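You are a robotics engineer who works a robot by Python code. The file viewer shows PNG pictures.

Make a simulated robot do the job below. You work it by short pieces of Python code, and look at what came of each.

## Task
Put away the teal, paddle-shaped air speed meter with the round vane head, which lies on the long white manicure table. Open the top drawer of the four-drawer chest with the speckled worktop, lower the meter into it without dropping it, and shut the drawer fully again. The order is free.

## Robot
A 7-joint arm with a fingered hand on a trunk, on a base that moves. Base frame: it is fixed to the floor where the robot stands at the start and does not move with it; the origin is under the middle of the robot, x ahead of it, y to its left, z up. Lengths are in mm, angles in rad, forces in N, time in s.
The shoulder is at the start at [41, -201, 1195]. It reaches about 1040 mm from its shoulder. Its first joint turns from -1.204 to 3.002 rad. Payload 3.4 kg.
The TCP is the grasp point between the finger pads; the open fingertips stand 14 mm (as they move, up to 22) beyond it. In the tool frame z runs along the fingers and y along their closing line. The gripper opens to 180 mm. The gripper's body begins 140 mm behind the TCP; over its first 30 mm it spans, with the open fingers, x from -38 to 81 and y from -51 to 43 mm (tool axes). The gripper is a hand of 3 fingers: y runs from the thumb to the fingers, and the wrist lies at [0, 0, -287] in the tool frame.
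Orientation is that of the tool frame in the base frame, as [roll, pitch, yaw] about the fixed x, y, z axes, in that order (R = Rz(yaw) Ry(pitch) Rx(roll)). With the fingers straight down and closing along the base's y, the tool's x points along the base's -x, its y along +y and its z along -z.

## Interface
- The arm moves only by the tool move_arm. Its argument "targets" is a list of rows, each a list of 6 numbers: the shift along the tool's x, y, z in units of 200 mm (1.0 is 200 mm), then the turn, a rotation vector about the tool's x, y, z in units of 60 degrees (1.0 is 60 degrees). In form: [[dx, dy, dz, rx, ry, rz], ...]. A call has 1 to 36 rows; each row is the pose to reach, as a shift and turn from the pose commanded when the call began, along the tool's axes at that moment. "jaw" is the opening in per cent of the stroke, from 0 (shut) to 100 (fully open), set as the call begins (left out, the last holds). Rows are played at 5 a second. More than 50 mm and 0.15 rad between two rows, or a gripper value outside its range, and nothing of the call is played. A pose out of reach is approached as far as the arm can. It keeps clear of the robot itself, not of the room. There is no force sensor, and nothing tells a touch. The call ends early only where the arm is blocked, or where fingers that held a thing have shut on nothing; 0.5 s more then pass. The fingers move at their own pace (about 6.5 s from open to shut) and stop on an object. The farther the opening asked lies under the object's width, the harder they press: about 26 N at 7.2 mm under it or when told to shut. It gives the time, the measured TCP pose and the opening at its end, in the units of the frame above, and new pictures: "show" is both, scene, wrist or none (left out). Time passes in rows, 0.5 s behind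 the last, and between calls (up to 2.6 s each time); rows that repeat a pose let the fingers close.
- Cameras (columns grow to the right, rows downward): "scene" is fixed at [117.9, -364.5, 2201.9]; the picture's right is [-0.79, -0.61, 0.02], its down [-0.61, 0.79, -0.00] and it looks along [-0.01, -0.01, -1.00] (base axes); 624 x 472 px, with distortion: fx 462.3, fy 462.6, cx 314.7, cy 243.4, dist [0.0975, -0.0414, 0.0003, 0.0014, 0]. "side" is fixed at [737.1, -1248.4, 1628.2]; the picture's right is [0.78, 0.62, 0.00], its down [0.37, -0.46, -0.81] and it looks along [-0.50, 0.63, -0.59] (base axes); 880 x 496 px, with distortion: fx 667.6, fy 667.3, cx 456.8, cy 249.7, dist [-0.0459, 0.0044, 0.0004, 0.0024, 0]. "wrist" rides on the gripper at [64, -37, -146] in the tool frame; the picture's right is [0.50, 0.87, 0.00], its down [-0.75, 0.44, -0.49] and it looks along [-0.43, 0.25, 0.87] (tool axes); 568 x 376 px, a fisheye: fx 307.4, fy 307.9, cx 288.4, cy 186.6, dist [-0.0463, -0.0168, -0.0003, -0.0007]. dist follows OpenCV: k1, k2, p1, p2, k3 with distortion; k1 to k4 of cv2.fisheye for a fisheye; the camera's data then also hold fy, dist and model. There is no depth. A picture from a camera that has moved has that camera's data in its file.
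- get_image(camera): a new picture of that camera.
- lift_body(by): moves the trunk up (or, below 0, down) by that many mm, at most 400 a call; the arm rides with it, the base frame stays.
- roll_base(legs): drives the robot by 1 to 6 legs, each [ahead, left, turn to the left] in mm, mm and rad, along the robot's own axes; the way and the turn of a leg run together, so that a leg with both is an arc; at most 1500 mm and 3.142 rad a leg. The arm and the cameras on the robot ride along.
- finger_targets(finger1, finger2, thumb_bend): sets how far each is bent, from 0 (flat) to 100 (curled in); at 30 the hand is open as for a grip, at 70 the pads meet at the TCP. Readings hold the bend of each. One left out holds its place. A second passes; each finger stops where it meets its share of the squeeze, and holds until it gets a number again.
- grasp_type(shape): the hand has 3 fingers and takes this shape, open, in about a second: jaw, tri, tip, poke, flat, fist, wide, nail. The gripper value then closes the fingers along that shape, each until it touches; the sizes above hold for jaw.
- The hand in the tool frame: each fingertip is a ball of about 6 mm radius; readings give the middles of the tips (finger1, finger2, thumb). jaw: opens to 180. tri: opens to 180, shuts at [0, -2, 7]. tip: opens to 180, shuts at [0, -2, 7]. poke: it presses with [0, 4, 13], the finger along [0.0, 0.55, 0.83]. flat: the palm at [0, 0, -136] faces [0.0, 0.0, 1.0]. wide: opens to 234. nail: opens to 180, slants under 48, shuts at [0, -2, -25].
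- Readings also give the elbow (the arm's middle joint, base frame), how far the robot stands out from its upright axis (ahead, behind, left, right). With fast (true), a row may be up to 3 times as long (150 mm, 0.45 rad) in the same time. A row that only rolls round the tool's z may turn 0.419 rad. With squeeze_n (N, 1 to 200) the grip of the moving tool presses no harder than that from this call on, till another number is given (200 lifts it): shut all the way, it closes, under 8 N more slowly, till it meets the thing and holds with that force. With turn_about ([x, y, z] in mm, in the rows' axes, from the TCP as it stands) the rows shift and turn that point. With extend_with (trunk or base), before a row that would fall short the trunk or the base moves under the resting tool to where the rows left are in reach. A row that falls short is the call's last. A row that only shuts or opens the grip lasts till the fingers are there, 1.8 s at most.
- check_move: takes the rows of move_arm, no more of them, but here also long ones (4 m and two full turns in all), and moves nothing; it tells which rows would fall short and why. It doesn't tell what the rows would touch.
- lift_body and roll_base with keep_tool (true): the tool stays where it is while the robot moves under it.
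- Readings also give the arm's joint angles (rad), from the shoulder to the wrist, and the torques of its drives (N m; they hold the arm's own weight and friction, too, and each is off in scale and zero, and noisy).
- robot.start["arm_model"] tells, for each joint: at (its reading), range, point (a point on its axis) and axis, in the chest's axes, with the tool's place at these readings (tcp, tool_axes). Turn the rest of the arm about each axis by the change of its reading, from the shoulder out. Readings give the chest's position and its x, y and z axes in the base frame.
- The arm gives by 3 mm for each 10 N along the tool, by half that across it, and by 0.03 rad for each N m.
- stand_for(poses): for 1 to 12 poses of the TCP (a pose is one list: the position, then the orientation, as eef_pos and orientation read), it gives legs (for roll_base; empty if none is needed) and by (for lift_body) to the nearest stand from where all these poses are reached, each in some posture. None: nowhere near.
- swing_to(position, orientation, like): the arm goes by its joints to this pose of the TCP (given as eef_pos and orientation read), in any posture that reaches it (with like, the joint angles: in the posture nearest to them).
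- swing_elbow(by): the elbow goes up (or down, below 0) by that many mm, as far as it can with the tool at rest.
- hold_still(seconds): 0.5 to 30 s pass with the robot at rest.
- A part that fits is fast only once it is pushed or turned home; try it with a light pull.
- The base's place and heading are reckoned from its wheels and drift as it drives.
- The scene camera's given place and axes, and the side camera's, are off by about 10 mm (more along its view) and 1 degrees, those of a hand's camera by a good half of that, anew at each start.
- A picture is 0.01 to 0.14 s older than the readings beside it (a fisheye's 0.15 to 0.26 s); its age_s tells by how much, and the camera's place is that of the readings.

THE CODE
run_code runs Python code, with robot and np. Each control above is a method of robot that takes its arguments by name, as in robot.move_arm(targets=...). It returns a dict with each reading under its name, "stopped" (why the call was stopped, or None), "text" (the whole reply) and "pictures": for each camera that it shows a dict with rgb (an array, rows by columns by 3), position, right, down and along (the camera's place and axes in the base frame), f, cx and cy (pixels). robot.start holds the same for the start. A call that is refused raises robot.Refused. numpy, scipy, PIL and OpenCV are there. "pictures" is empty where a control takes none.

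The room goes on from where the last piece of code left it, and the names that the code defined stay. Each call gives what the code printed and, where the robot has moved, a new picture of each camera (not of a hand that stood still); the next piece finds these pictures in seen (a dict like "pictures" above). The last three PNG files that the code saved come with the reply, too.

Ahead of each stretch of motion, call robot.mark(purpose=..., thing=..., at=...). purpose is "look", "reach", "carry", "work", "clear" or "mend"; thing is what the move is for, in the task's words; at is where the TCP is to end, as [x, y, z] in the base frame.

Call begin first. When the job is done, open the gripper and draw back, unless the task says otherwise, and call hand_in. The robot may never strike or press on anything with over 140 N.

Request:
begin()

```text
The code runs in /workdir/runs/start0.
time: 0.0
eef_pos: [306.5, -426.8, 1015.3]
orientation: [-3.141, -0.001, -3.141]
grip_width: 180.0
shape: jaw
bend: [30.0, 30.0, 30.0]
fingertips: [[82.6, 47.9, 7.2], [-83.3, 48.5, 7.1], [-0.2, -95.1, 7.6]]
joint angles: [0.407, 2.346, -0.571, 2.155, -0.983, 1.119, 1.662]
joint torques: [5.6, 12.3, 5.27, -3.86, 0.97, 0.16, -0.07]
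elbow: [-17.9, -486.5, 1445.7]
trunk travel left (down, up): [-302.0, 240.0]
robot x, y, heading: [-0.4, 1.6, 0.0]
stands out: [398.0, 268.0, 252.0, 578.0]
chest position: [22.7, -7.2, 1196.1]
chest axes: [[0.9974, 0.0004, -0.0715], [0.0, 1.0, 0.0055], [0.0715, -0.0055, 0.9974]]
at 0 s; pictures: scene, wrist, side
```

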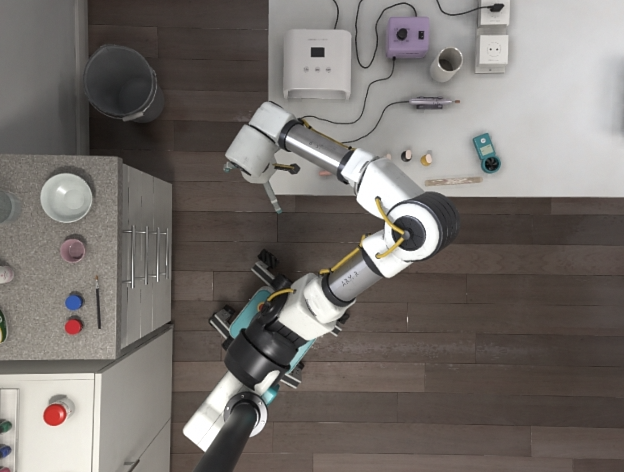

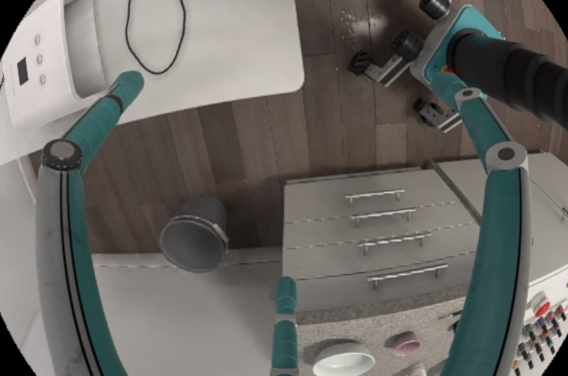

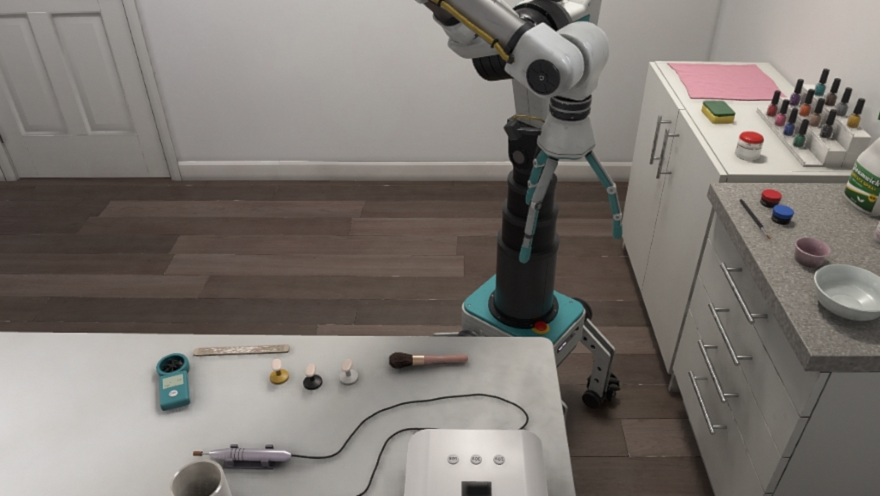

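```python
import numpy as np, cv2, json
from PIL import Image
s=robot.start
print(s.keys())
for k,v in s.items():
    if k not in('pictures','text'): print(k,v)
for c,p in s['pictures'].items():
    print(c,{k:(v if k!='rgb' else v.shape) for k,v in p.items()})
    im=Image.fromarray(p['rgb']); im.resize((im.width*2,im.height*2),Image.LANCZOS).save(f'{c}0.png')
```

```text
dict_keys(['stopped', 'text', 'time', 'eef_pos', 'orientation', 'grip_width', 'shape', 'bend', 'fingertips', 'joint angles', 'joint torques', 'elbow', 'trunk travel left (down, up)', 'robot x, y, heading', 'stands out', 'chest position', 'chest axes', 'pictures', 'arm_model'])
stopped None
time 0.0
eef_pos [306.5, -426.8, 1015.3]
orientation [-3.141, -0.001, -3.141]
grip_width 180.0
shape jaw
bend [30.0, 30.0, 30.0]
fingertips [[82.6, 47.9, 7.2], [-83.3, 48.5, 7.1], [-0.2, -95.1, 7.6]]
joint angles [0.407, 2.346, -0.571, 2.155, -0.983, 1.119, 1.662]
joint torques [5.6, 12.3, 5.27, -3.86, 0.97, 0.16, -0.07]
elbow [-17.9, -486.5, 1445.7]
trunk travel left (down, up) [-302.0, 240.0]
robot x, y, heading [-0.4, 1.6, 0.0]
stands out [398.0, 268.0, 252.0, 578.0]
chest position [22.7, -7.2, 1196.1]
chest axes [[0.9974, 0.0004, -0.0715], [0.0, 1.0, 0.0055], [0.0715, -0.0055, 0.9974]]
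arm_model {'at': [0.40736, 2.34607, -0.57142, 2.15618, -0.98314, 1.11876, 1.66086], 'range': [[-1.15192, 2.96706], [-0.40143, 2.56563], [-2.56563, 2.56563], [0.03491, 2.51327], [-2.86234, 2.86234], [-2.00713, 2.00713], [-3.00197, 3.00197]], 'point': [[18.4, -119.4, 1.2], [18.4, -194.4, 1.6], [-13.8, -276.4, 76.2], [-59.0, -480.0, 249.6], [55.1, -497.0, 224.3], [272.5, -412.3, 133.3], [276.5, -412.9, 78.5]], 'axis': [[-0.0004, -1.0, 0.0055], [-0.9177, -0.0018, -0.3973], [-0.2784, -0.7106, 0.6462], [0.2578, 0.5928, 0.763], [0.925, 0.0768, -0.3722], [-0.0895, 0.9958, -0.0169], [0.0719, -0.0104, -0.9974]], 'slides': [False, False, False, False, False, False, False], 'tcp': [293.2, -415.3, -153.1], 'tool_axes': [[-0.9974, -0.0005, -0.0719], [0.0003, 0.9999, -0.0104], [0.0719, -0.0104, -0.9974]]}
scene {'position': array([ 117.9, -364.5, 2201.9]), 'right': array([-0.7927, -0.6094,  0.0156]), 'down': array([-6.095e-01,  7.928e-01, -7.000e-04]), 'along': array([-0.012 , -0.0101, -0.9999]), 'f': 462.3, 'cx': 314.7, 'cy': 243.4, 'fy': 462.6, 'dist': array([ 0.0975, -0.0414,  0.0003,  0.0014,  0.    ]), 'model': 'radial', 'age_s': 0.08, 'rgb': (472, 624, 3)}
wrist {'position': array([ 241.3, -462.9, 1161.9]), 'right': array([-5.004e-01,  8.658e-01,  1.000e-04]), 'down': array([0.7543, 0.4359, 0.491 ]), 'along': array([ 0.4251,  0.2458, -0.8712]), 'f': 307.4, 'cx': 288.4, 'cy': 186.6, 'fy': 307.9, 'dist': array([-0.0463, -0.0168, -0.0003, -0.0007]), 'model': 'fisheye', 'age_s': 0.233, 'rgb': (376, 568, 3)}
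side {'position': array([  737.1, -1248.4,  1628.2]), 'right': array([0.7849, 0.6196, 0.    ]), 'down': array([ 0.3663, -0.464 , -0.8065]), 'along': array([-0.4998,  0.633 , -0.5912]), 'f': 667.6, 'cx': 456.8, 'cy': 249.7, 'fy': 667.3, 'dist': array([-0.0459,  0.0044,  0.0004,  0.0024,  0.    ]), 'model': 'radial', 'age_s': 0.096, 'rgb': (496, 880, 3)}
at 0 s; pictures: scene0.png, wrist0.png, side0.png
```

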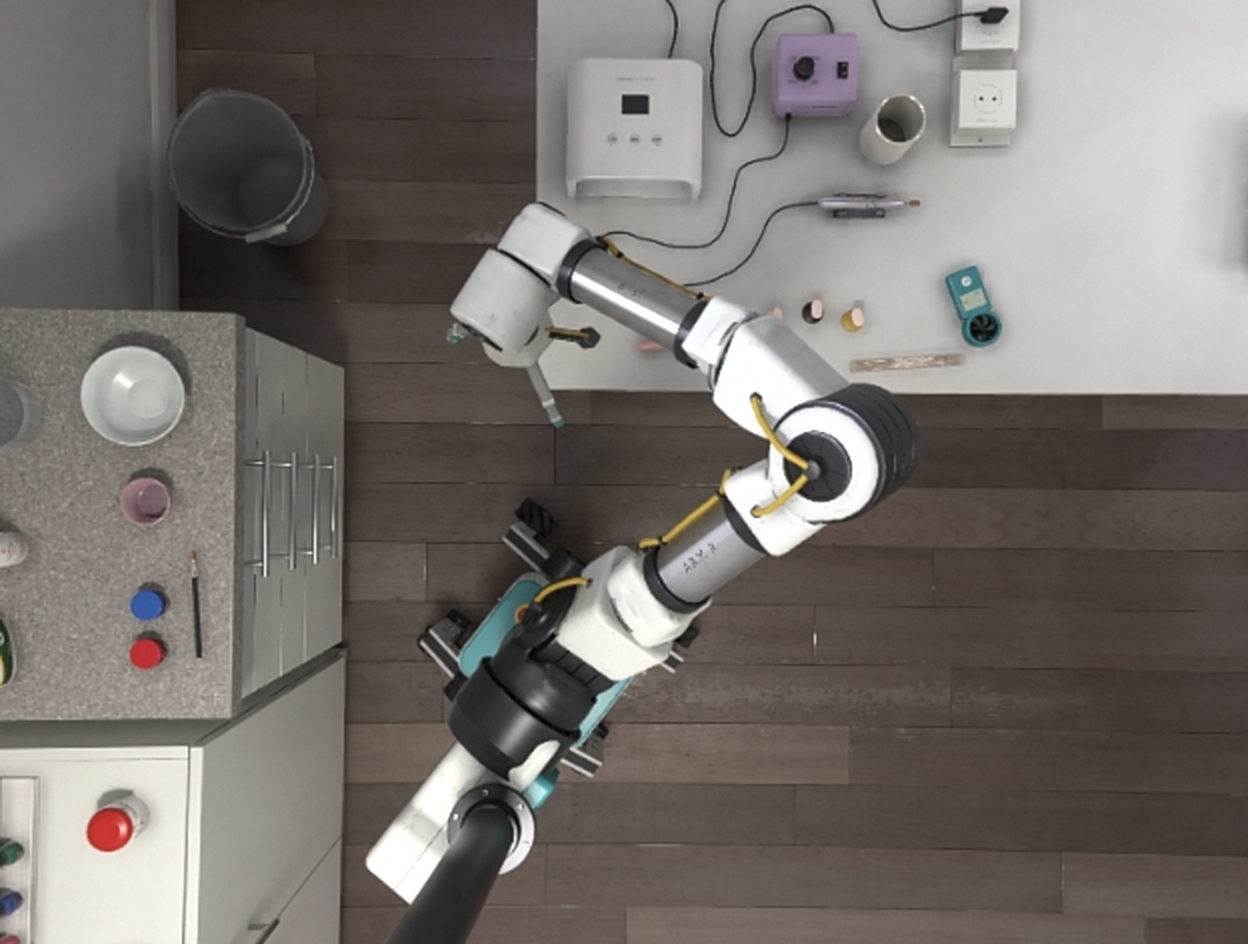

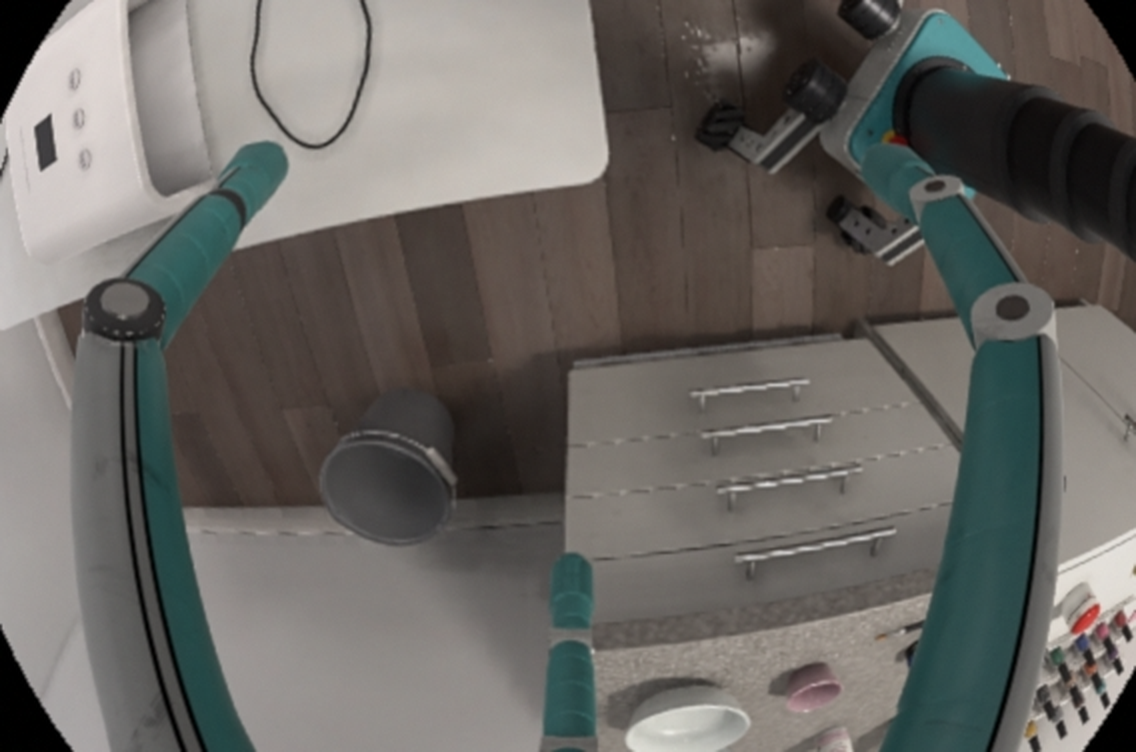

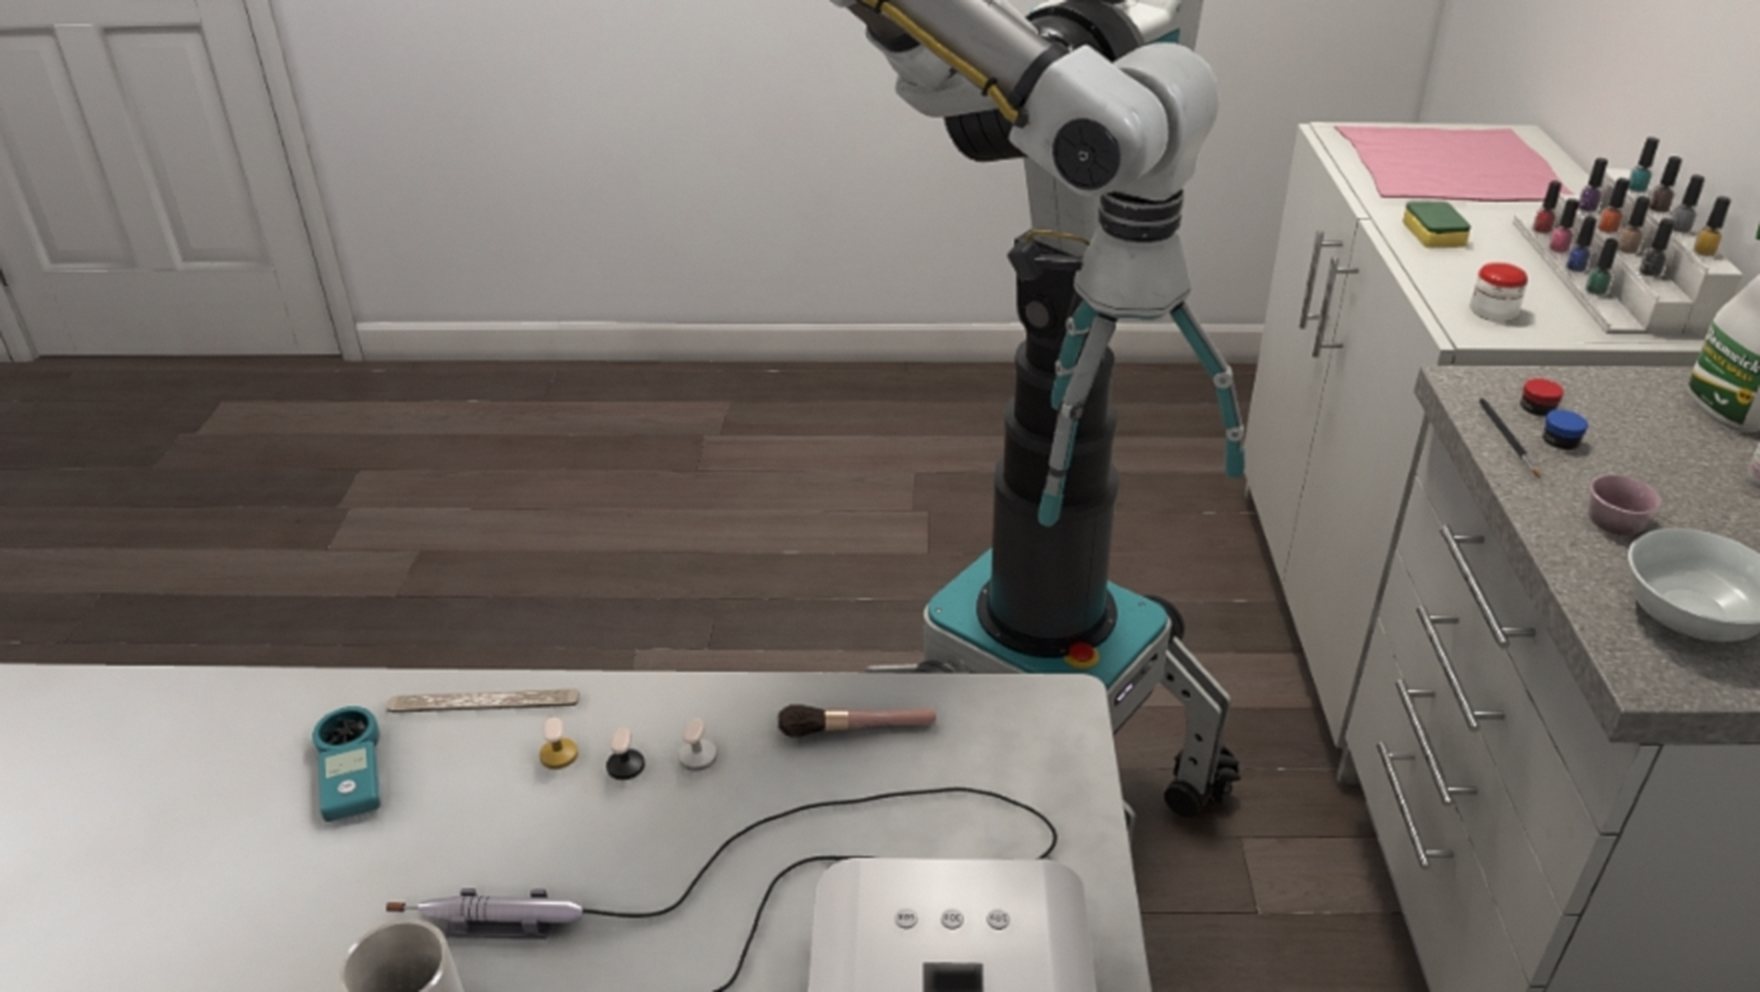

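```python
from scipy.spatial.transform import Rotation as Rot
from scipy.optimize import least_squares
np.set_printoptions(precision=2,suppress=True,linewidth=150)
P0=robot.start['pictures']
def Kof(p): return np.array([[p['f'],0,p['cx']],[0,p.get('fy',p['f']),p['cy']],[0,0,1.]])
def Rof(p): return np.array([p['right'],p['down'],p['along']],float).T
def ray(p,uv):
    pts=np.array(uv,float).reshape(-1,1,2)
    if p['model']=='fisheye': n=cv2.fisheye.undistortPoints(pts,Kof(p),np.array(p['dist'],float))
    else: n=cv2.undistortPoints(pts,Kof(p),np.array(p['dist'],float))
    n=n.reshape(2); d=Rof(p)@np.array([n[0],n[1],1.]); return np.array(p['position'],float),d/np.linalg.norm(d)
def proj(p,X):
    X=np.array(X,float).reshape(-1,3); c=(X-p['position'])@Rof(p)
    if p['model']=='fisheye':
        r=np.hypot(c[:,0],c[:,1]); th=np.arctan2(r,c[:,2]); k=p['dist']
        td=th*(1+k[0]*th**2+k[1]*th**4+k[2]*th**6+k[3]*th**8)
        return np.stack([p['f']*td*c[:,0]/r+p['cx'],p['fy']*td*c[:,1]/r+p['cy']],1)
    uv,_=cv2.projectPoints(c.reshape(-1,1,3),np.zeros(3),np.zeros(3),Kof(p),np.array(p['dist'],float))
    return uv.reshape(-1,2)
def onz(p,uv,z):
    o,d=ray(p,uv); return o+d*(z-o[2])/d[2]
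def tri(*obs):
    A=np.zeros((3,3));b=np.zeros(3);rs=[]
    for p,uv in obs:
        o,d=ray(p,uv);M=np.eye(3)-np.outer(d,d);A+=M;b+=M@o;rs.append((o,M))
    X=np.linalg.solve(A,b); return X,np.array([np.linalg.norm(M@(X-o)) for o,M in rs])
def crop(p,x0,y0,x1,y1,sc,name,pts=None,step=10):
    im=Image.fromarray(p['rgb'][y0:y1,x0:x1]).resize(((x1-x0)*sc,(y1-y0)*sc),Image.BICUBIC)
    a=np.array(im).copy()
    for x in range((x0//step+1)*step,x1,step):
        X=int((x-x0+.5)*sc); cv2.line(a,(X,0),(X,8),(255,255,0),1); cv2.putText(a,str(x),(X-12,20),0,0.38,(255,255,0),1)
    for y in range((y0//step+1)*step,y1,step):
        Y=int((y-y0+.5)*sc); cv2.line(a,(0,Y),(8,Y),(255,255,0),1); cv2.putText(a,str(y),(10,Y+4),0,0.38,(255,255,0),1)
    if pts is not None:
        for u,v in pts: cv2.circle(a,(int((u-x0+.5)*sc),int((v-y0+.5)*sc)),3,(255,0,0),1)
    Image.fromarray(a).save(name)
crop(P0['scene'],100,145,190,375,5,'a.png')
crop(P0['side'],670,170,880,450,4,'b.png',step=20)
crop(P0['wrist'],270,150,500,340,5,'c.png',step=20)
```

```text
at 0 s; pictures: a.png, b.png, c.png
```

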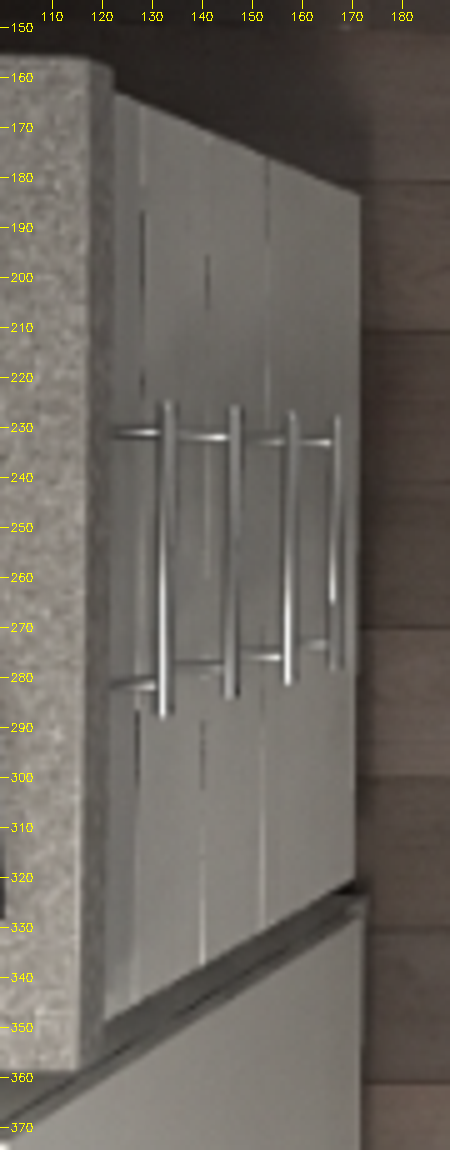

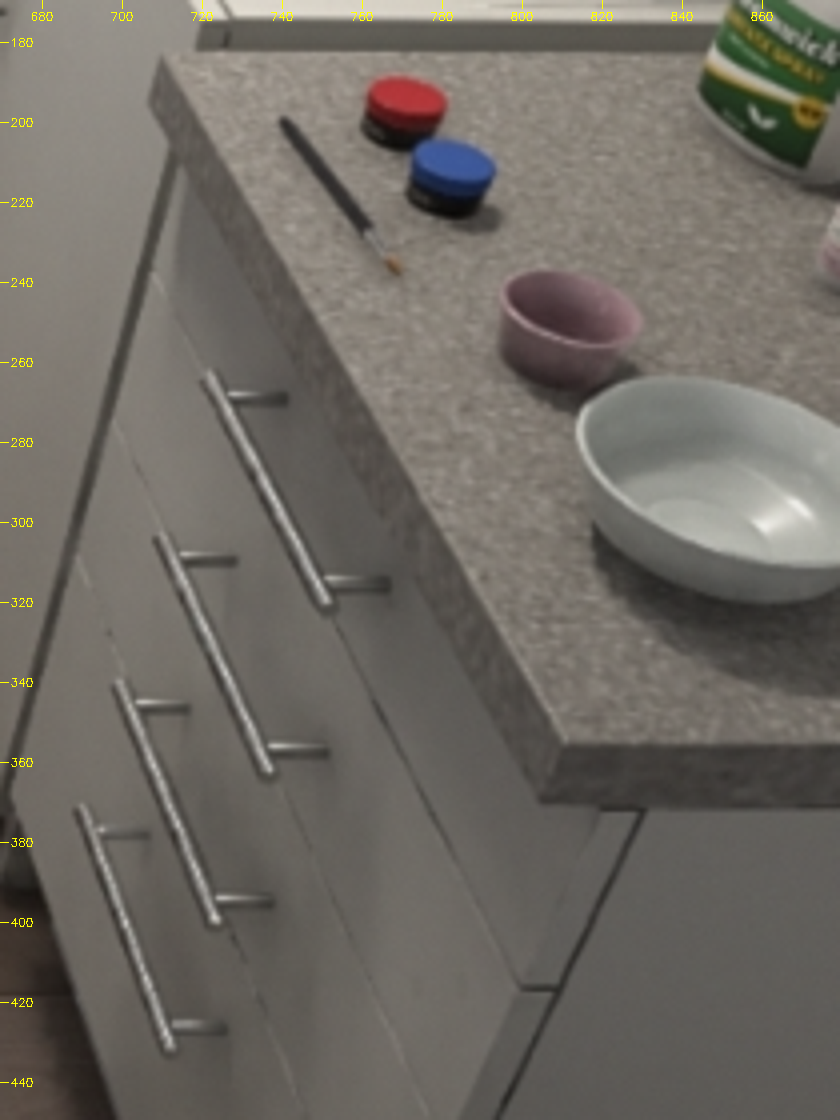

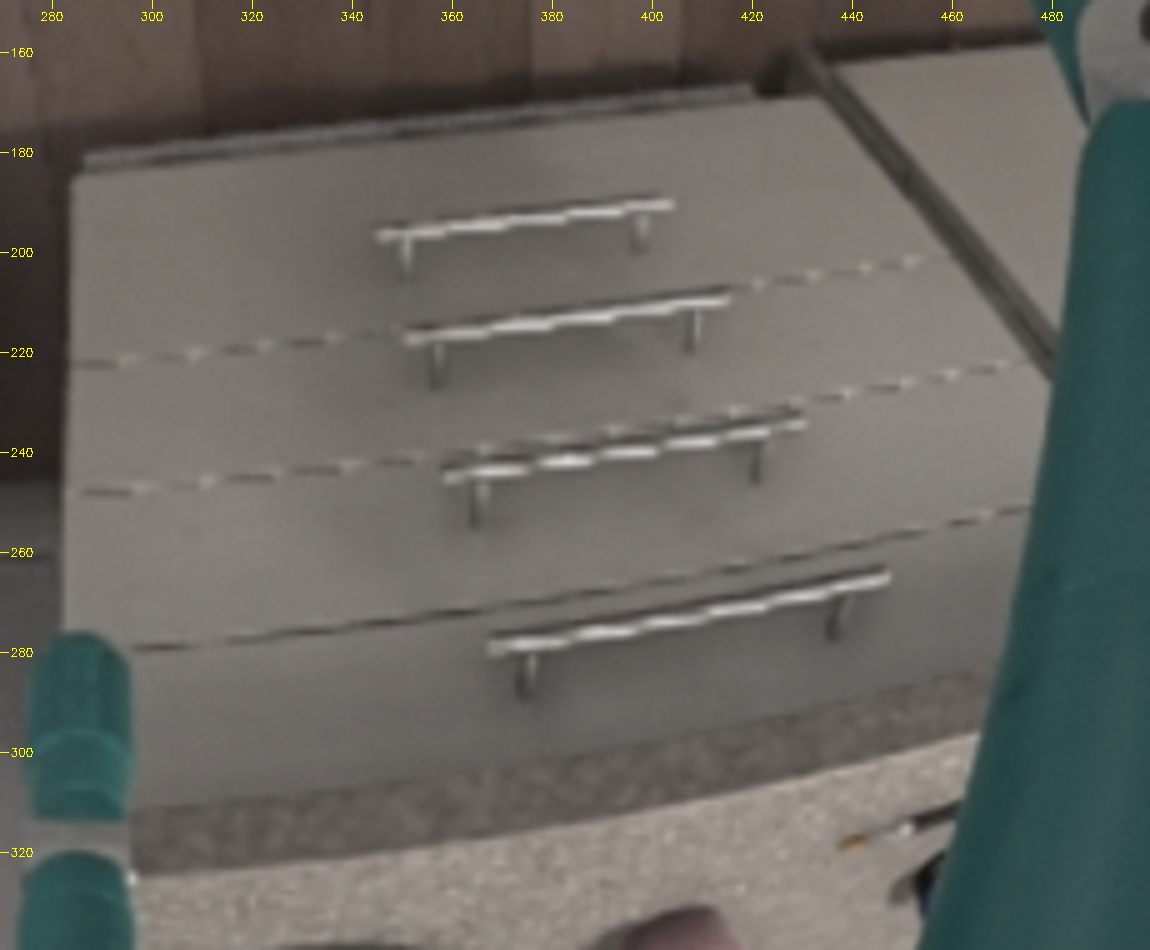

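```python
crop(P0['scene'],395,85,515,205,8,'a.png')
crop(P0['side'],140,330,370,480,5,'b.png',step=20)
crop(P0['scene'],210,20,370,220,5,'c.png',step=20)
```

```text
at 0 s; pictures: a.png, b.png, c.png
```

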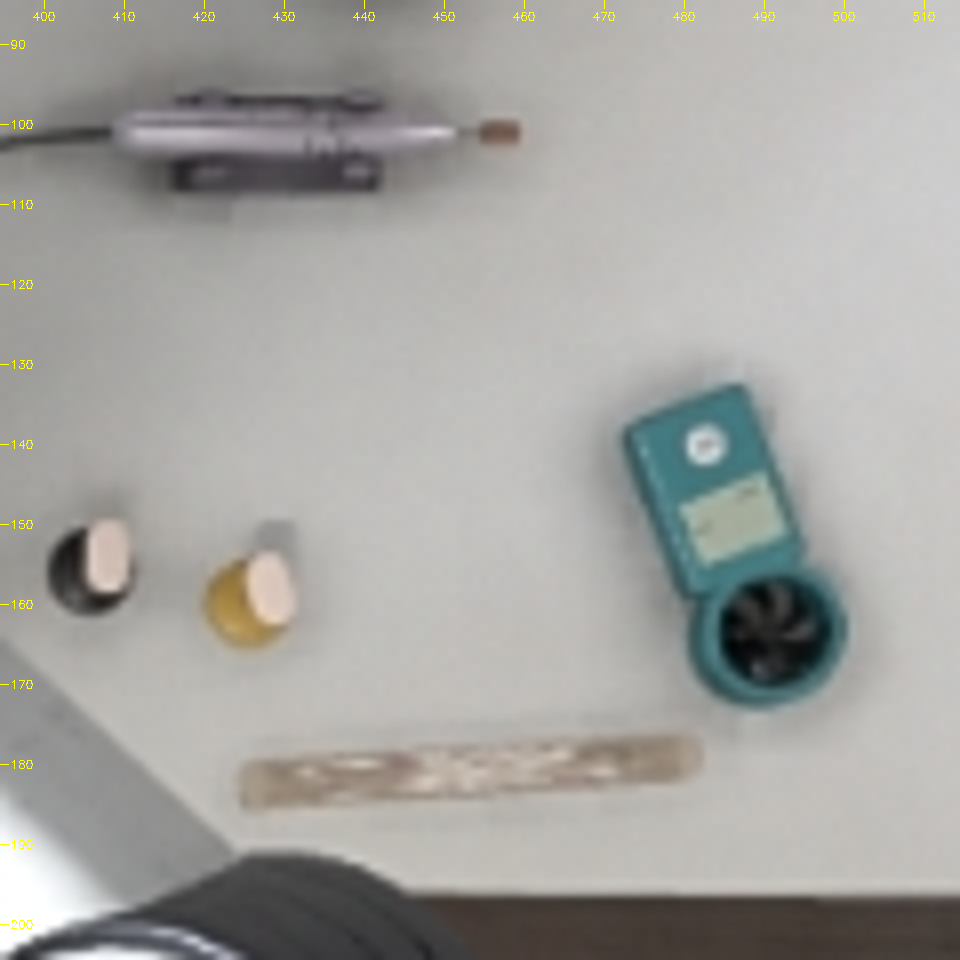

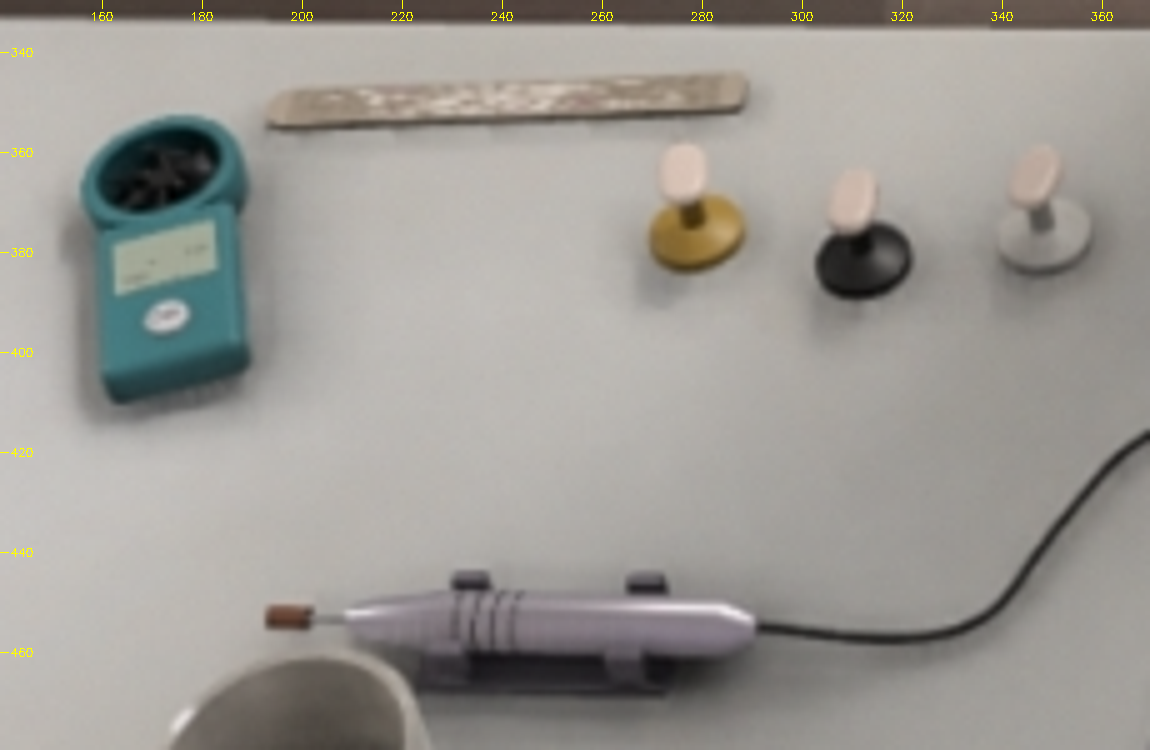

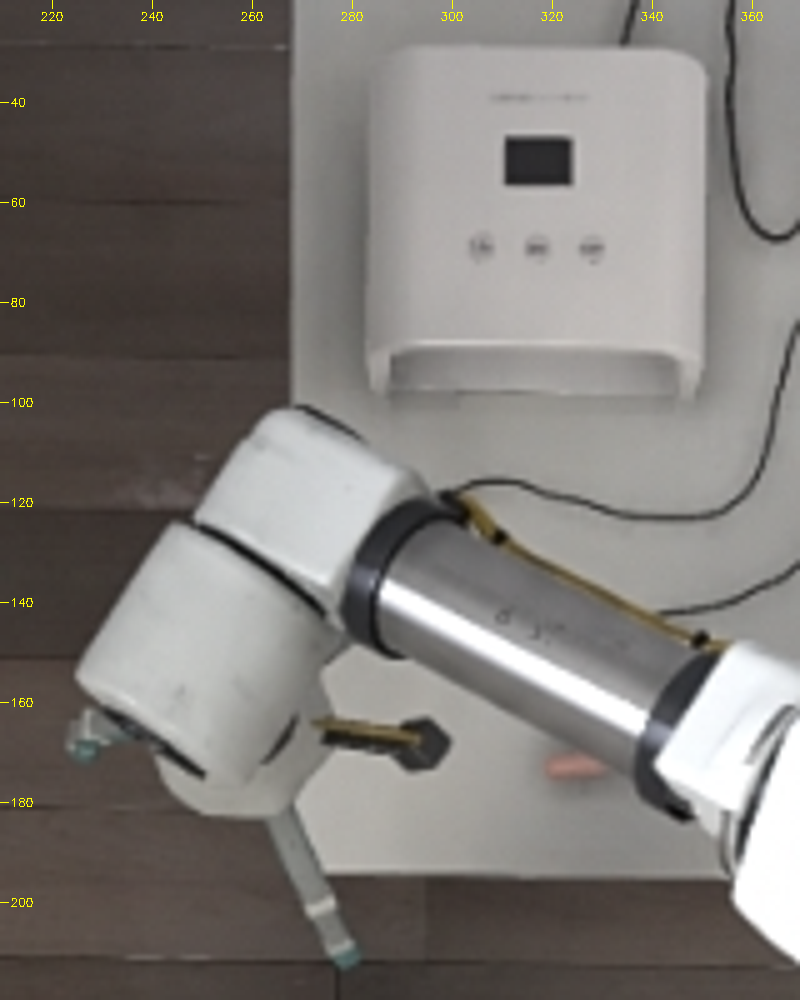

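```python
crop(P0['wrist'],0,0,160,140,6,'a.png')
crop(P0['side'],490,130,650,290,6,'b.png',step=20)
crop(P0['side'],380,330,600,496,5,'c.png',step=20)
```

```text
at 0 s; pictures: a.png, b.png, c.png
```

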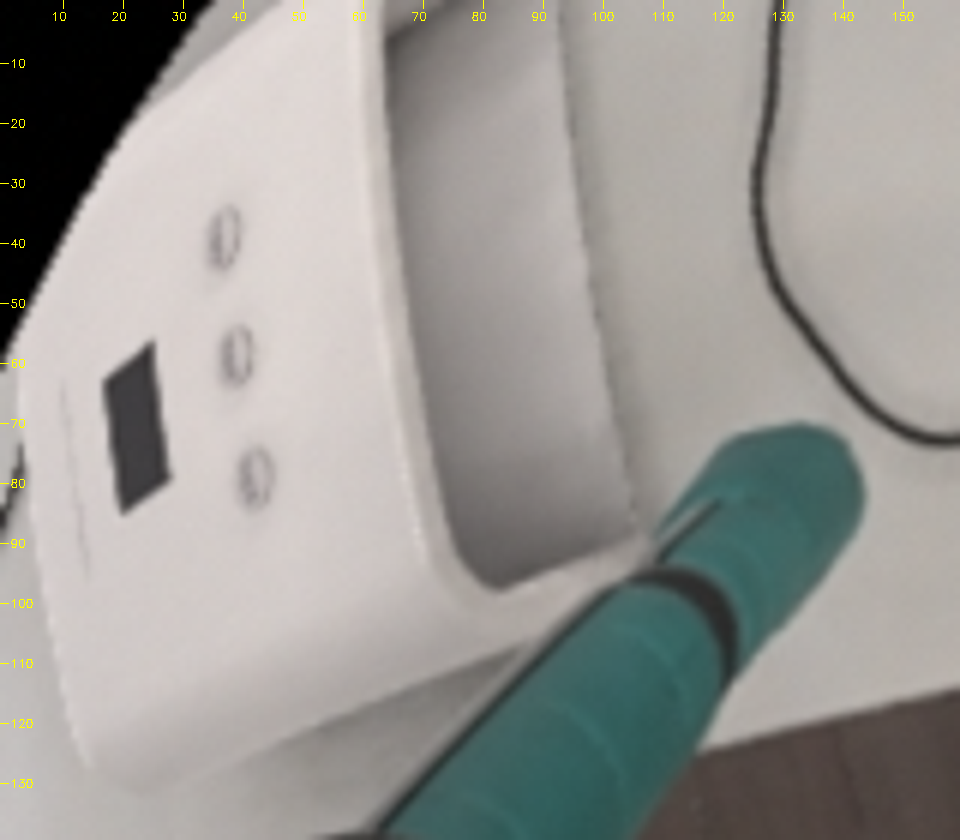

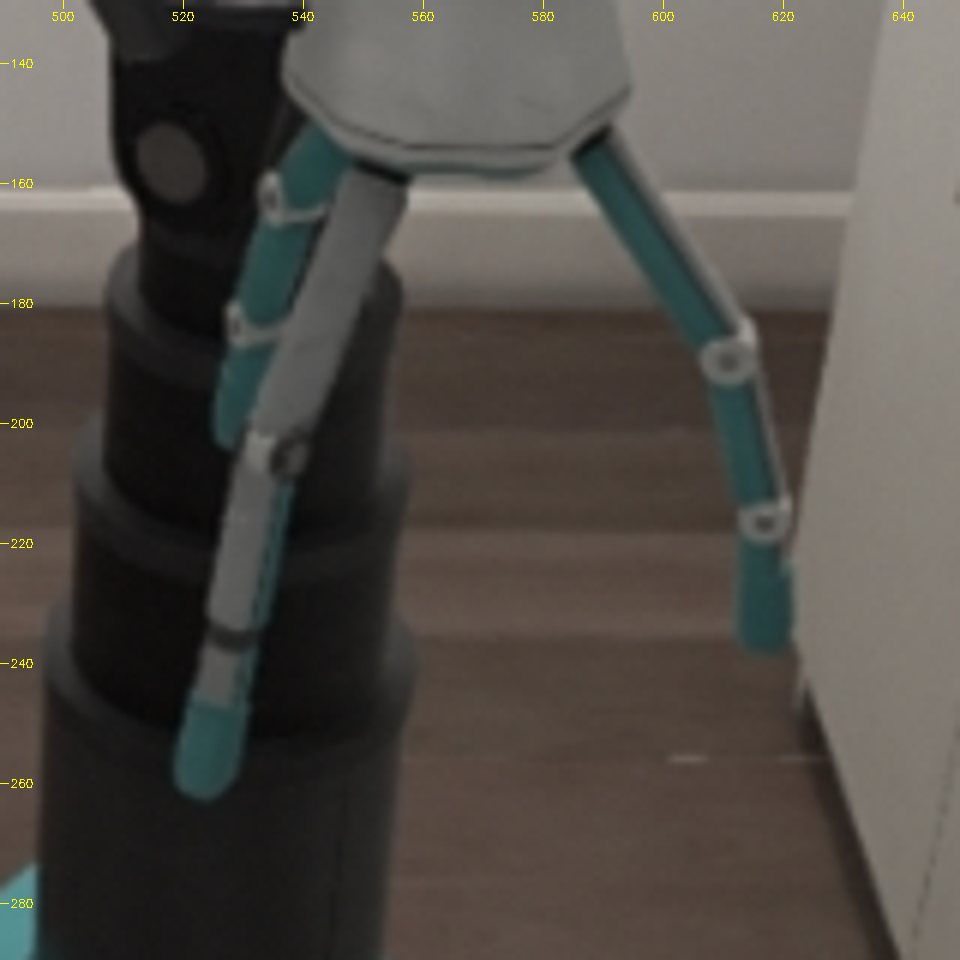

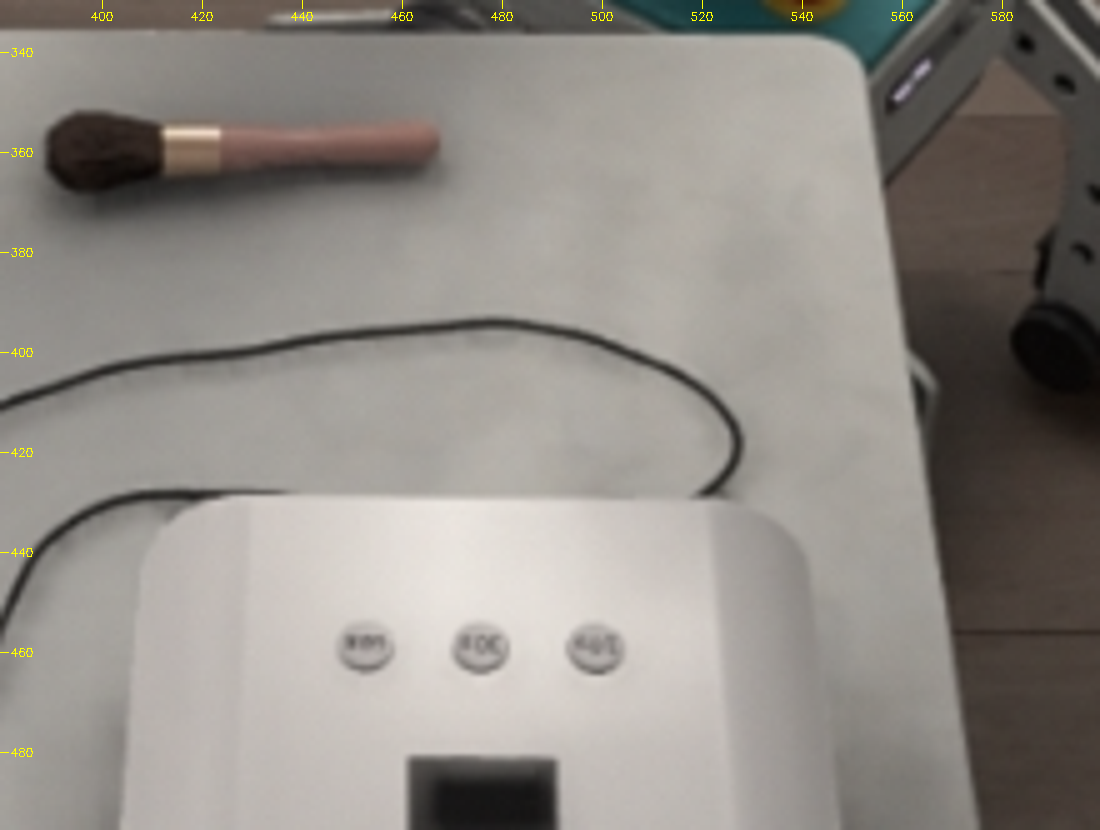

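```python
def Rm(o): return Rot.from_euler('xyz',o).as_matrix()
R0=Rm(s['orientation']);p0=np.array(s['eef_pos'])
tips=np.array(s['fingertips'])@R0.T+p0
for c in P0: print(c,proj(P0[c],tips).tolist())
obs={
'h1n':dict(scene=(133.1,224.7),side=(751.8,321),wrist=(367.1,278.9)),
'h1f':dict(scene=(132.3,288.1),side=(721.8,262.8),wrist=(447.3,264.5)),
'h2n':dict(scene=(146.5,225.7),side=(737,362.8),wrist=(358.1,244.7)),
'h2f':dict(scene=(145.9,284.1),side=(709.5,303.5),wrist=(430.7,233.9)),
'h3n':dict(scene=(157.9,226.7),side=(723.5,400.3),wrist=(350.3,217.1)),
'h3f':dict(scene=(157.3,281.5),side=(699.3,339.5),wrist=(415.1,209.1)),
'h4n':dict(scene=(166.9,227.7),side=(712.3,431.8),wrist=(344.7,196.5)),
'h4f':dict(scene=(166.3,278.5),side=(689.8,370.8),wrist=(404.3,189.9)),
'p1n':dict(side=(766,315.3),wrist=(374.5,288.3)),
'p1f':dict(side=(740.7,269),wrist=(436.3,276.7)),
'wtn':dict(scene=(116.9,155.9),side=(811,355)),
'wtf':dict(scene=(114.9,358.5),side=(710.3,182.8)),
'wtnb':dict(scene=(122.3,158),side=(804.3,370.2)),
'btip':dict(scene=(96.5,275.3),side=(769,237.5),wrist=(437.1,318.9)),
'b1':dict(scene=(328,68.9),side=(452.5,458.2),wrist=(36.7,39)),
'b2':dict(scene=(317,68.9),side=(475.7,458.4),wrist=(38.8,58.7)),
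'b3':dict(scene=(305.8,68.7),side=(498.7,458.5),wrist=(41.8,79.2)),
's1':dict(scene=(324.1,56.5),side=(461.1,480.9),wrist=(25.1,56)),
's2':dict(scene=(310.4,56.5),side=(490.8,481.2),wrist=(28.2,79.4)),
'mbtn':dict(scene=(482.7,140),side=(172.9,392.7)),
'mvane':dict(scene=(491.4,163.4),side=(171.5,363.6)),
'ms1':dict(scene=(479.5,147.7),side=(182.8,383.5)),
'ms2':dict(scene=(490.1,143.3),side=(162.7,388.6)),
'ms3':dict(scene=(493.2,151),side=(162.4,378.3)),
'ms4':dict(scene=(482.7,155.3),side=(182.3,373.4)),
'bit':dict(scene=(456.9,101),side=(197.3,453)),
'f1':dict(scene=(482.4,179),side=(193,351.9)),
'f2':dict(scene=(424.3,182.8),side=(289.1,347.7)),
'n1':dict(scene=(428.4,158),side=(276.3,364)),
'n2':dict(scene=(408,153.9),side=(310.3,369.7)),
'brend':dict(scene=(318.5,172.9),side=(467.5,358.2)),
}
for k,o in obs.items(): print(k,*tri(*[(P0[c],uv) for c,uv in o.items()]))
```

```text
scene [[278.31147412615826, 214.20504818257436], [226.6519304323569, 174.77900188080798], [286.5686560135507, 150.37405446499935]]
wrist [[436.1992475246274, 91.93007086468538], [287.0177399158454, 286.07646125236204], [137.26570824622468, 92.65703707069602]]
side [[534.1002693606796, 197.77557263141566], [619.7192967814242, 230.87383850674644], [528.8180620132692, 253.32620972868838]]
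h1n [586.43 -71.03 703.04] [8.71 4.01 8.42]
h1f [464.3   87.09 704.49] [8.72 6.25 8.77]
h2n [586.78 -71.8  582.28] [9.39 4.72 9.56]
h2f [464.63  85.8  583.46] [ 9.37  7.8  10.3 ]
h3n [586.95 -72.4  461.41] [9.98 4.92 9.95]
h3f [465.92  86.4  462.25] [7.78 6.62 7.8 ]
h4n [587.17 -71.52 348.84] [10.85  5.05 10.79]
h4f [466.09  85.79 351.18] [10.06  7.65 10.5 ]
p1n [601.93 -23.73 695.02] [4.07 4.07]
p1f [503.66 102.71 695.47] [5.17 5.17]
wtn [ 716.62 -228.93  807.26] [3.91 3.91]
wtf [356.13 246.97 799.69] [6.85 6.85]
wtnb [ 716.54 -230.04  770.43] [3.72 3.72]
btip [543.96  86.97 809.83] [8.29 5.87 7.22]
b1 [ 374.79 -800.18  841.11] [6.33 2.2  5.64]
b2 [ 400.5  -780.43  841.08] [6.07 2.34 5.37]
b3 [ 426.46 -760.76  841.47] [6.07 2.48 5.2 ]
s1 [ 406.39 -821.42  840.35] [5.47 2.21 4.85]
s2 [ 438.19 -796.98  840.41] [5.18 2.31 4.65]
mbtn [-116.65 -947.95  763.93] [2.23 2.23]
mvane [-182.77 -908.97  760.5 ] [2.38 2.38]
ms1 [-123.75 -924.3   761.92] [2.11 2.11]
ms2 [-140.67 -953.68  762.52] [1.73 1.73]
ms3 [-162.61 -940.66  762.55] [1.54 1.54]
ms4 [-145.56 -911.4   762.1 ] [1.65 1.65]
bit [  19.91 -994.3   761.44] [1.4 1.4]
f1 [-194.08 -860.08  744.88] [2.55 2.55]
f2 [ -58.3  -741.18  747.98] [3.04 3.04]
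n1 [ -17.44 -799.97  778.73] [2.28 2.28]
n2 [  39.75 -771.95  779.04] [2.15 2.15]
brend [ 223.13 -562.18  756.3 ] [2.59 2.59]
at 0 s; pictures: none, as the robot has not moved
```

```python
pw=proj(P0['wrist'],tips)
crop(P0['wrist'],410,50,500,130,8,'a.png',pts=pw)
crop(P0['wrist'],245,260,335,376,7,'b.png',pts=pw)
crop(P0['wrist'],90,50,180,130,8,'c.png',pts=pw)
```

```text
at 0 s; pictures: a.png, b.png, c.png
```

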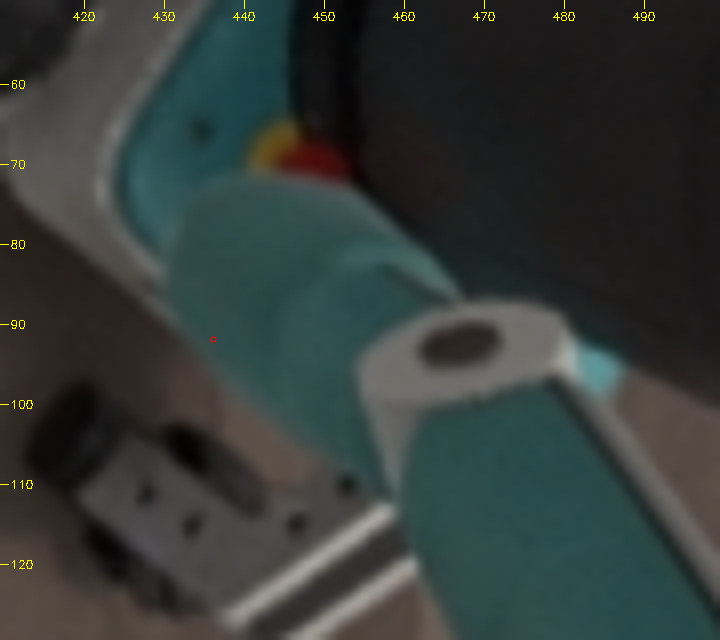

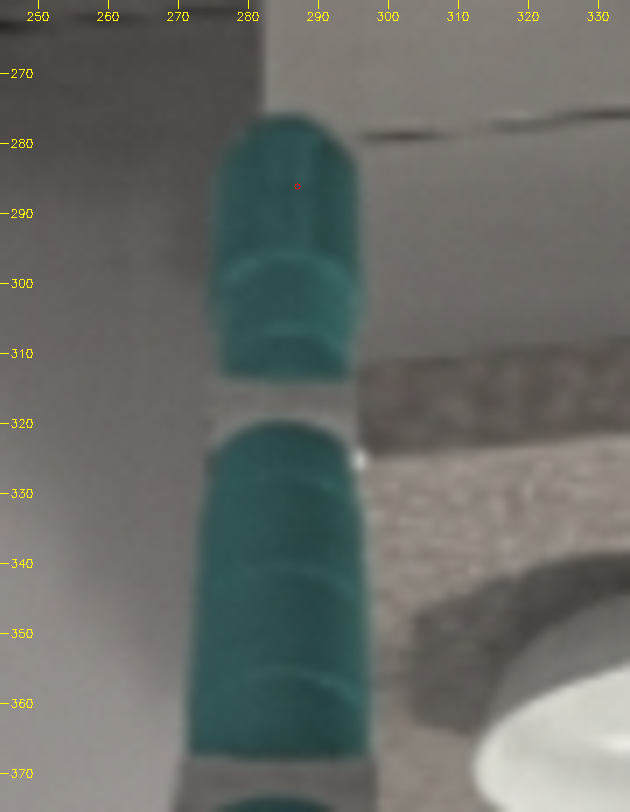

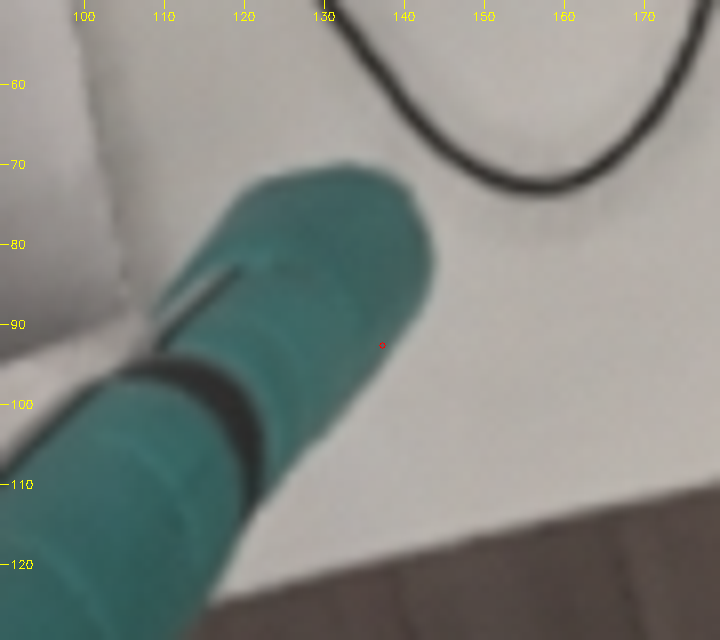

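```python
def corr(p,x):
    R=Rof(p); U,_,Vt=np.linalg.svd(R); R=U@Vt
    q=dict(p); q['position']=np.array(p['position'])+R@x[:3]
    R2=R@Rot.from_rotvec(x[3:6]).as_matrix(); q['right'],q['down'],q['along']=R2.T
    return q
known=[('wrist',tips[0],(442.5,83.5),2),('wrist',tips[1],(285.5,284.5),2),('wrist',tips[2],(131.5,82),2),
('side',tips[0],(528.7,200.5),1.2),('side',tips[1],(616.8,234.5),1),('side',tips[2],(523.5,257.8),1),
('scene',tips[0],(278.8,210.5),1),('scene',tips[1],(226,169.5),1.5)]
names=list(obs); cams=['scene','side','wrist']
X0=np.array([tri(*[(P0[c],uv) for c,uv in obs[k].items()])[0] for k in names])
def res(v):
    C={c:corr(P0[c],v[6*i:6*i+6]) for i,c in enumerate(cams)}
    X=dict(zip(names,v[18:].reshape(-1,3))); r=[]
    for c in cams:
        ks=[k for k in names if c in obs[k]]
        r+=list(((proj(C[c],[X[k] for k in ks])-np.array([obs[k][c] for k in ks]))/0.5).ravel())
    for c,Xk,uv,sg in known: r+=list((proj(C[c],Xk)[0]-uv)/sg)
    for i,c in enumerate(cams):
        f=0.55 if c=='wrist' else 1
        r+=list(v[6*i:6*i+3]/(f*np.array([7,7,12])))+list(v[6*i+3:6*i+6]/(f*0.012))
    for j in '1234': r.append((X['h'+j+'n'][2]-X['h'+j+'f'][2])/.5)
    for j in '234':
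        for e in 'nf': r+=list((X['h'+j+e][:2]-X['h1'+e][:2])/.7)
    for a,b in [('wtn','wtf'),('f1','f2'),('b1','b3'),('p1n','h1n'),('p1f','h1f'),('n1','n2')]: r.append((X[a][2]-X[b][2])/.5)
    return np.array(r)
sol=least_squares(res,np.r_[np.zeros(18),X0.ravel()],x_scale=np.r_[([5]*3+[.01]*3)*3,np.ones(X0.size)*5],loss='soft_l1')
CX={c:sol.x[6*i:6*i+6] for i,c in enumerate(cams)}
for c in cams: print(c,CX[c][:3],np.degrees(CX[c][3:]))
print(sol.cost,np.abs(sol.fun).max())
X=dict(zip(names,sol.x[18:].reshape(-1,3)))
hd=X['wtf']-X['wtn'];hd[2]=0;hd/=np.linalg.norm(hd)
U=np.array([hd[1],-hd[0],0]);V=hd;Z=np.array([0,0,1.])
print('U',U,np.degrees(np.arctan2(U[1],U[0])))
RW=np.array([U,V,Z]).T
for k in names: print(k,X[k],X[k]@RW)
```

```text
scene [-2.29 -0.73 16.09] [-0.52 -0.06 -0.3 ]
side [ 2.39  3.2  22.22] [0.51 0.41 0.08]
wrist [-0.14  3.    6.63] [-0.15  0.11 -0.18]
12.020328571611373 1.8514355869654837
U [0.8 0.6 0. ] 37.21398159051061
h1n [582.77 -62.73 704.62] [ 426.17 -402.41  704.62]
h1f [462.58  95.67 704.62] [ 426.26 -203.58  704.62]
h2n [582.86 -62.73 584.89] [ 426.24 -402.46  584.89]
h2f [462.45  95.53 584.82] [ 426.06 -203.62  584.82]
h3n [582.69 -62.86 466.04] [ 426.03 -402.47  466.04]
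h3f [462.77  95.67 466.04] [ 426.41 -203.69  466.04]
h4n [582.59 -62.56 355.94] [ 426.13 -402.17  355.94]
h4f [462.71  95.57 355.9 ] [ 426.29 -203.73  355.9 ]
p1n [600.51 -25.3  704.57] [ 462.94 -383.33  704.57]
p1f [504.58 100.49 704.55] [ 462.62 -225.14  704.55]
wtn [ 709.65 -213.86  802.98] [ 435.82 -599.51  802.98]
wtf [352.44 256.52 802.94] [435.82  -8.87 802.94]
wtnb [ 709.49 -214.88  766.79] [ 435.06 -600.22  766.79]
btip [541.62  94.94 809.64] [ 488.75 -251.96  809.64]
b1 [ 372.85 -783.    845.35] [-176.62 -849.06  845.35]
b2 [ 398.02 -763.58  845.17] [-144.83 -848.82  845.17]
b3 [ 423.3  -744.36  845.41] [-113.07 -848.81  845.41]
s1 [ 404.01 -803.92  844.29] [-164.46 -884.57  844.29]
s2 [ 435.16 -779.92  844.21] [-125.14 -884.3   844.21]
mbtn [-113.58 -926.63  767.37] [-650.87 -669.26  767.37]
mvane [-178.36 -888.05  764.89] [-679.13 -599.36  764.89]
ms1 [-120.5  -903.24  765.55] [-642.23 -646.45  765.55]
ms2 [-136.86 -932.05  766.23] [-672.69 -659.49  766.23]
ms3 [-158.24 -919.1   766.55] [-681.89 -636.25  766.55]
ms4 [-141.65 -890.33  766.  ] [-651.28 -623.37  766.  ]
bit [  20.51 -972.44  763.14] [-571.79 -786.84  763.14]
f1 [-189.   -839.92  750.73] [-658.5  -554.59  750.73]
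f2 [ -57.36 -722.53  750.81] [-482.66 -540.72  750.81]
n1 [ -16.48 -780.9   781.17] [-485.41 -611.92  781.17]
n2 [  39.83 -753.3   781.16] [-423.87 -624.    781.16]
brend [ 220.19 -545.58  757.26] [-154.61 -567.66  757.26]
at 0 s; pictures: none, as the robot has not moved
```

```python
def W(u,v,z): return RW@np.array([u,v,z],float)
def Rtool(yaw_deg,tilt_deg=0):
    # tool y at yaw (room frame) when pointing down; tilt swings z towards tool y
    a=np.radians(yaw_deg);t=np.radians(tilt_deg)
    y0=np.array([np.cos(a),np.sin(a),0]);z0=np.array([0,0,-1.]);x=np.cross(y0,z0)
    z=z0*np.cos(t)+y0*np.sin(t);y=np.cross(z,x)
    return RW@np.array([x,y,z]).T
def pose(p,R): return [float(a) for a in p]+[float(a) for a in Rot.from_matrix(R).as_euler('xyz')]
key={'handle':pose(W(428,-303,703),Rtool(0,55)),'open':pose(W(198,-303,703),Rtool(0,55)),'back':pose(W(160,-303,730),Rtool(0,55)),
'meter':pose(W(-662,-641,768),Rtool(22)),'meterup':pose(W(-662,-641,880),Rtool(22)),'place':pose(W(340,-303,680),Rtool(0)),'placeup':pose(W(340,-303,880),Rtool(0))}
for k,v in key.items(): print(k,robot.stand_for(poses=[v])['text'])
print(robot.stand_for(poses=list(key.values())))
C0={c:corr(P0[c],CX[c]) for c in cams}
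for n,uv,z in [('tableedge',(500,196.5),749),('tableedge',(300,194.5),749),('tableend',(268,50),749),('leg',(268,255),50),('leg',(212,320),100),('leg',(295,385),100),('leg',(345,322),100),('cup',(451,59),850)]:
    print(n,onz(C0['scene'],uv,z)@RW)
```

```text
handle legs: []
by: 0.0
open legs: []
by: 0.0
back legs: []
by: 0.0
meter legs: [[0.0, -150.0, 0.0]]
by: 0.0
meterup legs: [[0.0, -150.0, 0.0]]
by: 0.0
place legs: []
by: 0.0
placeup legs: []
by: 0.0
{'stopped': None, 'text': 'legs: [[0.0, -150.0, 0.0]]\nby: 0.0', 'legs': [[0.0, -150.0, 0.0]], 'by': 0.0, 'pictures': {}}
tableedge [-713.38 -500.87  749.  ]
tableedge [ -98.32 -501.48  749.  ]
tableend [   3.52 -937.54  749.  ]
leg [  58.91 -288.85   50.  ]
leg [300.81   2.45 100.  ]
leg [-73.64 289.99 100.  ]
leg [-295.58    7.46  100.  ]
cup [-523.95 -877.54  850.  ]
at 0 s; pictures: scene, wrist, side
```

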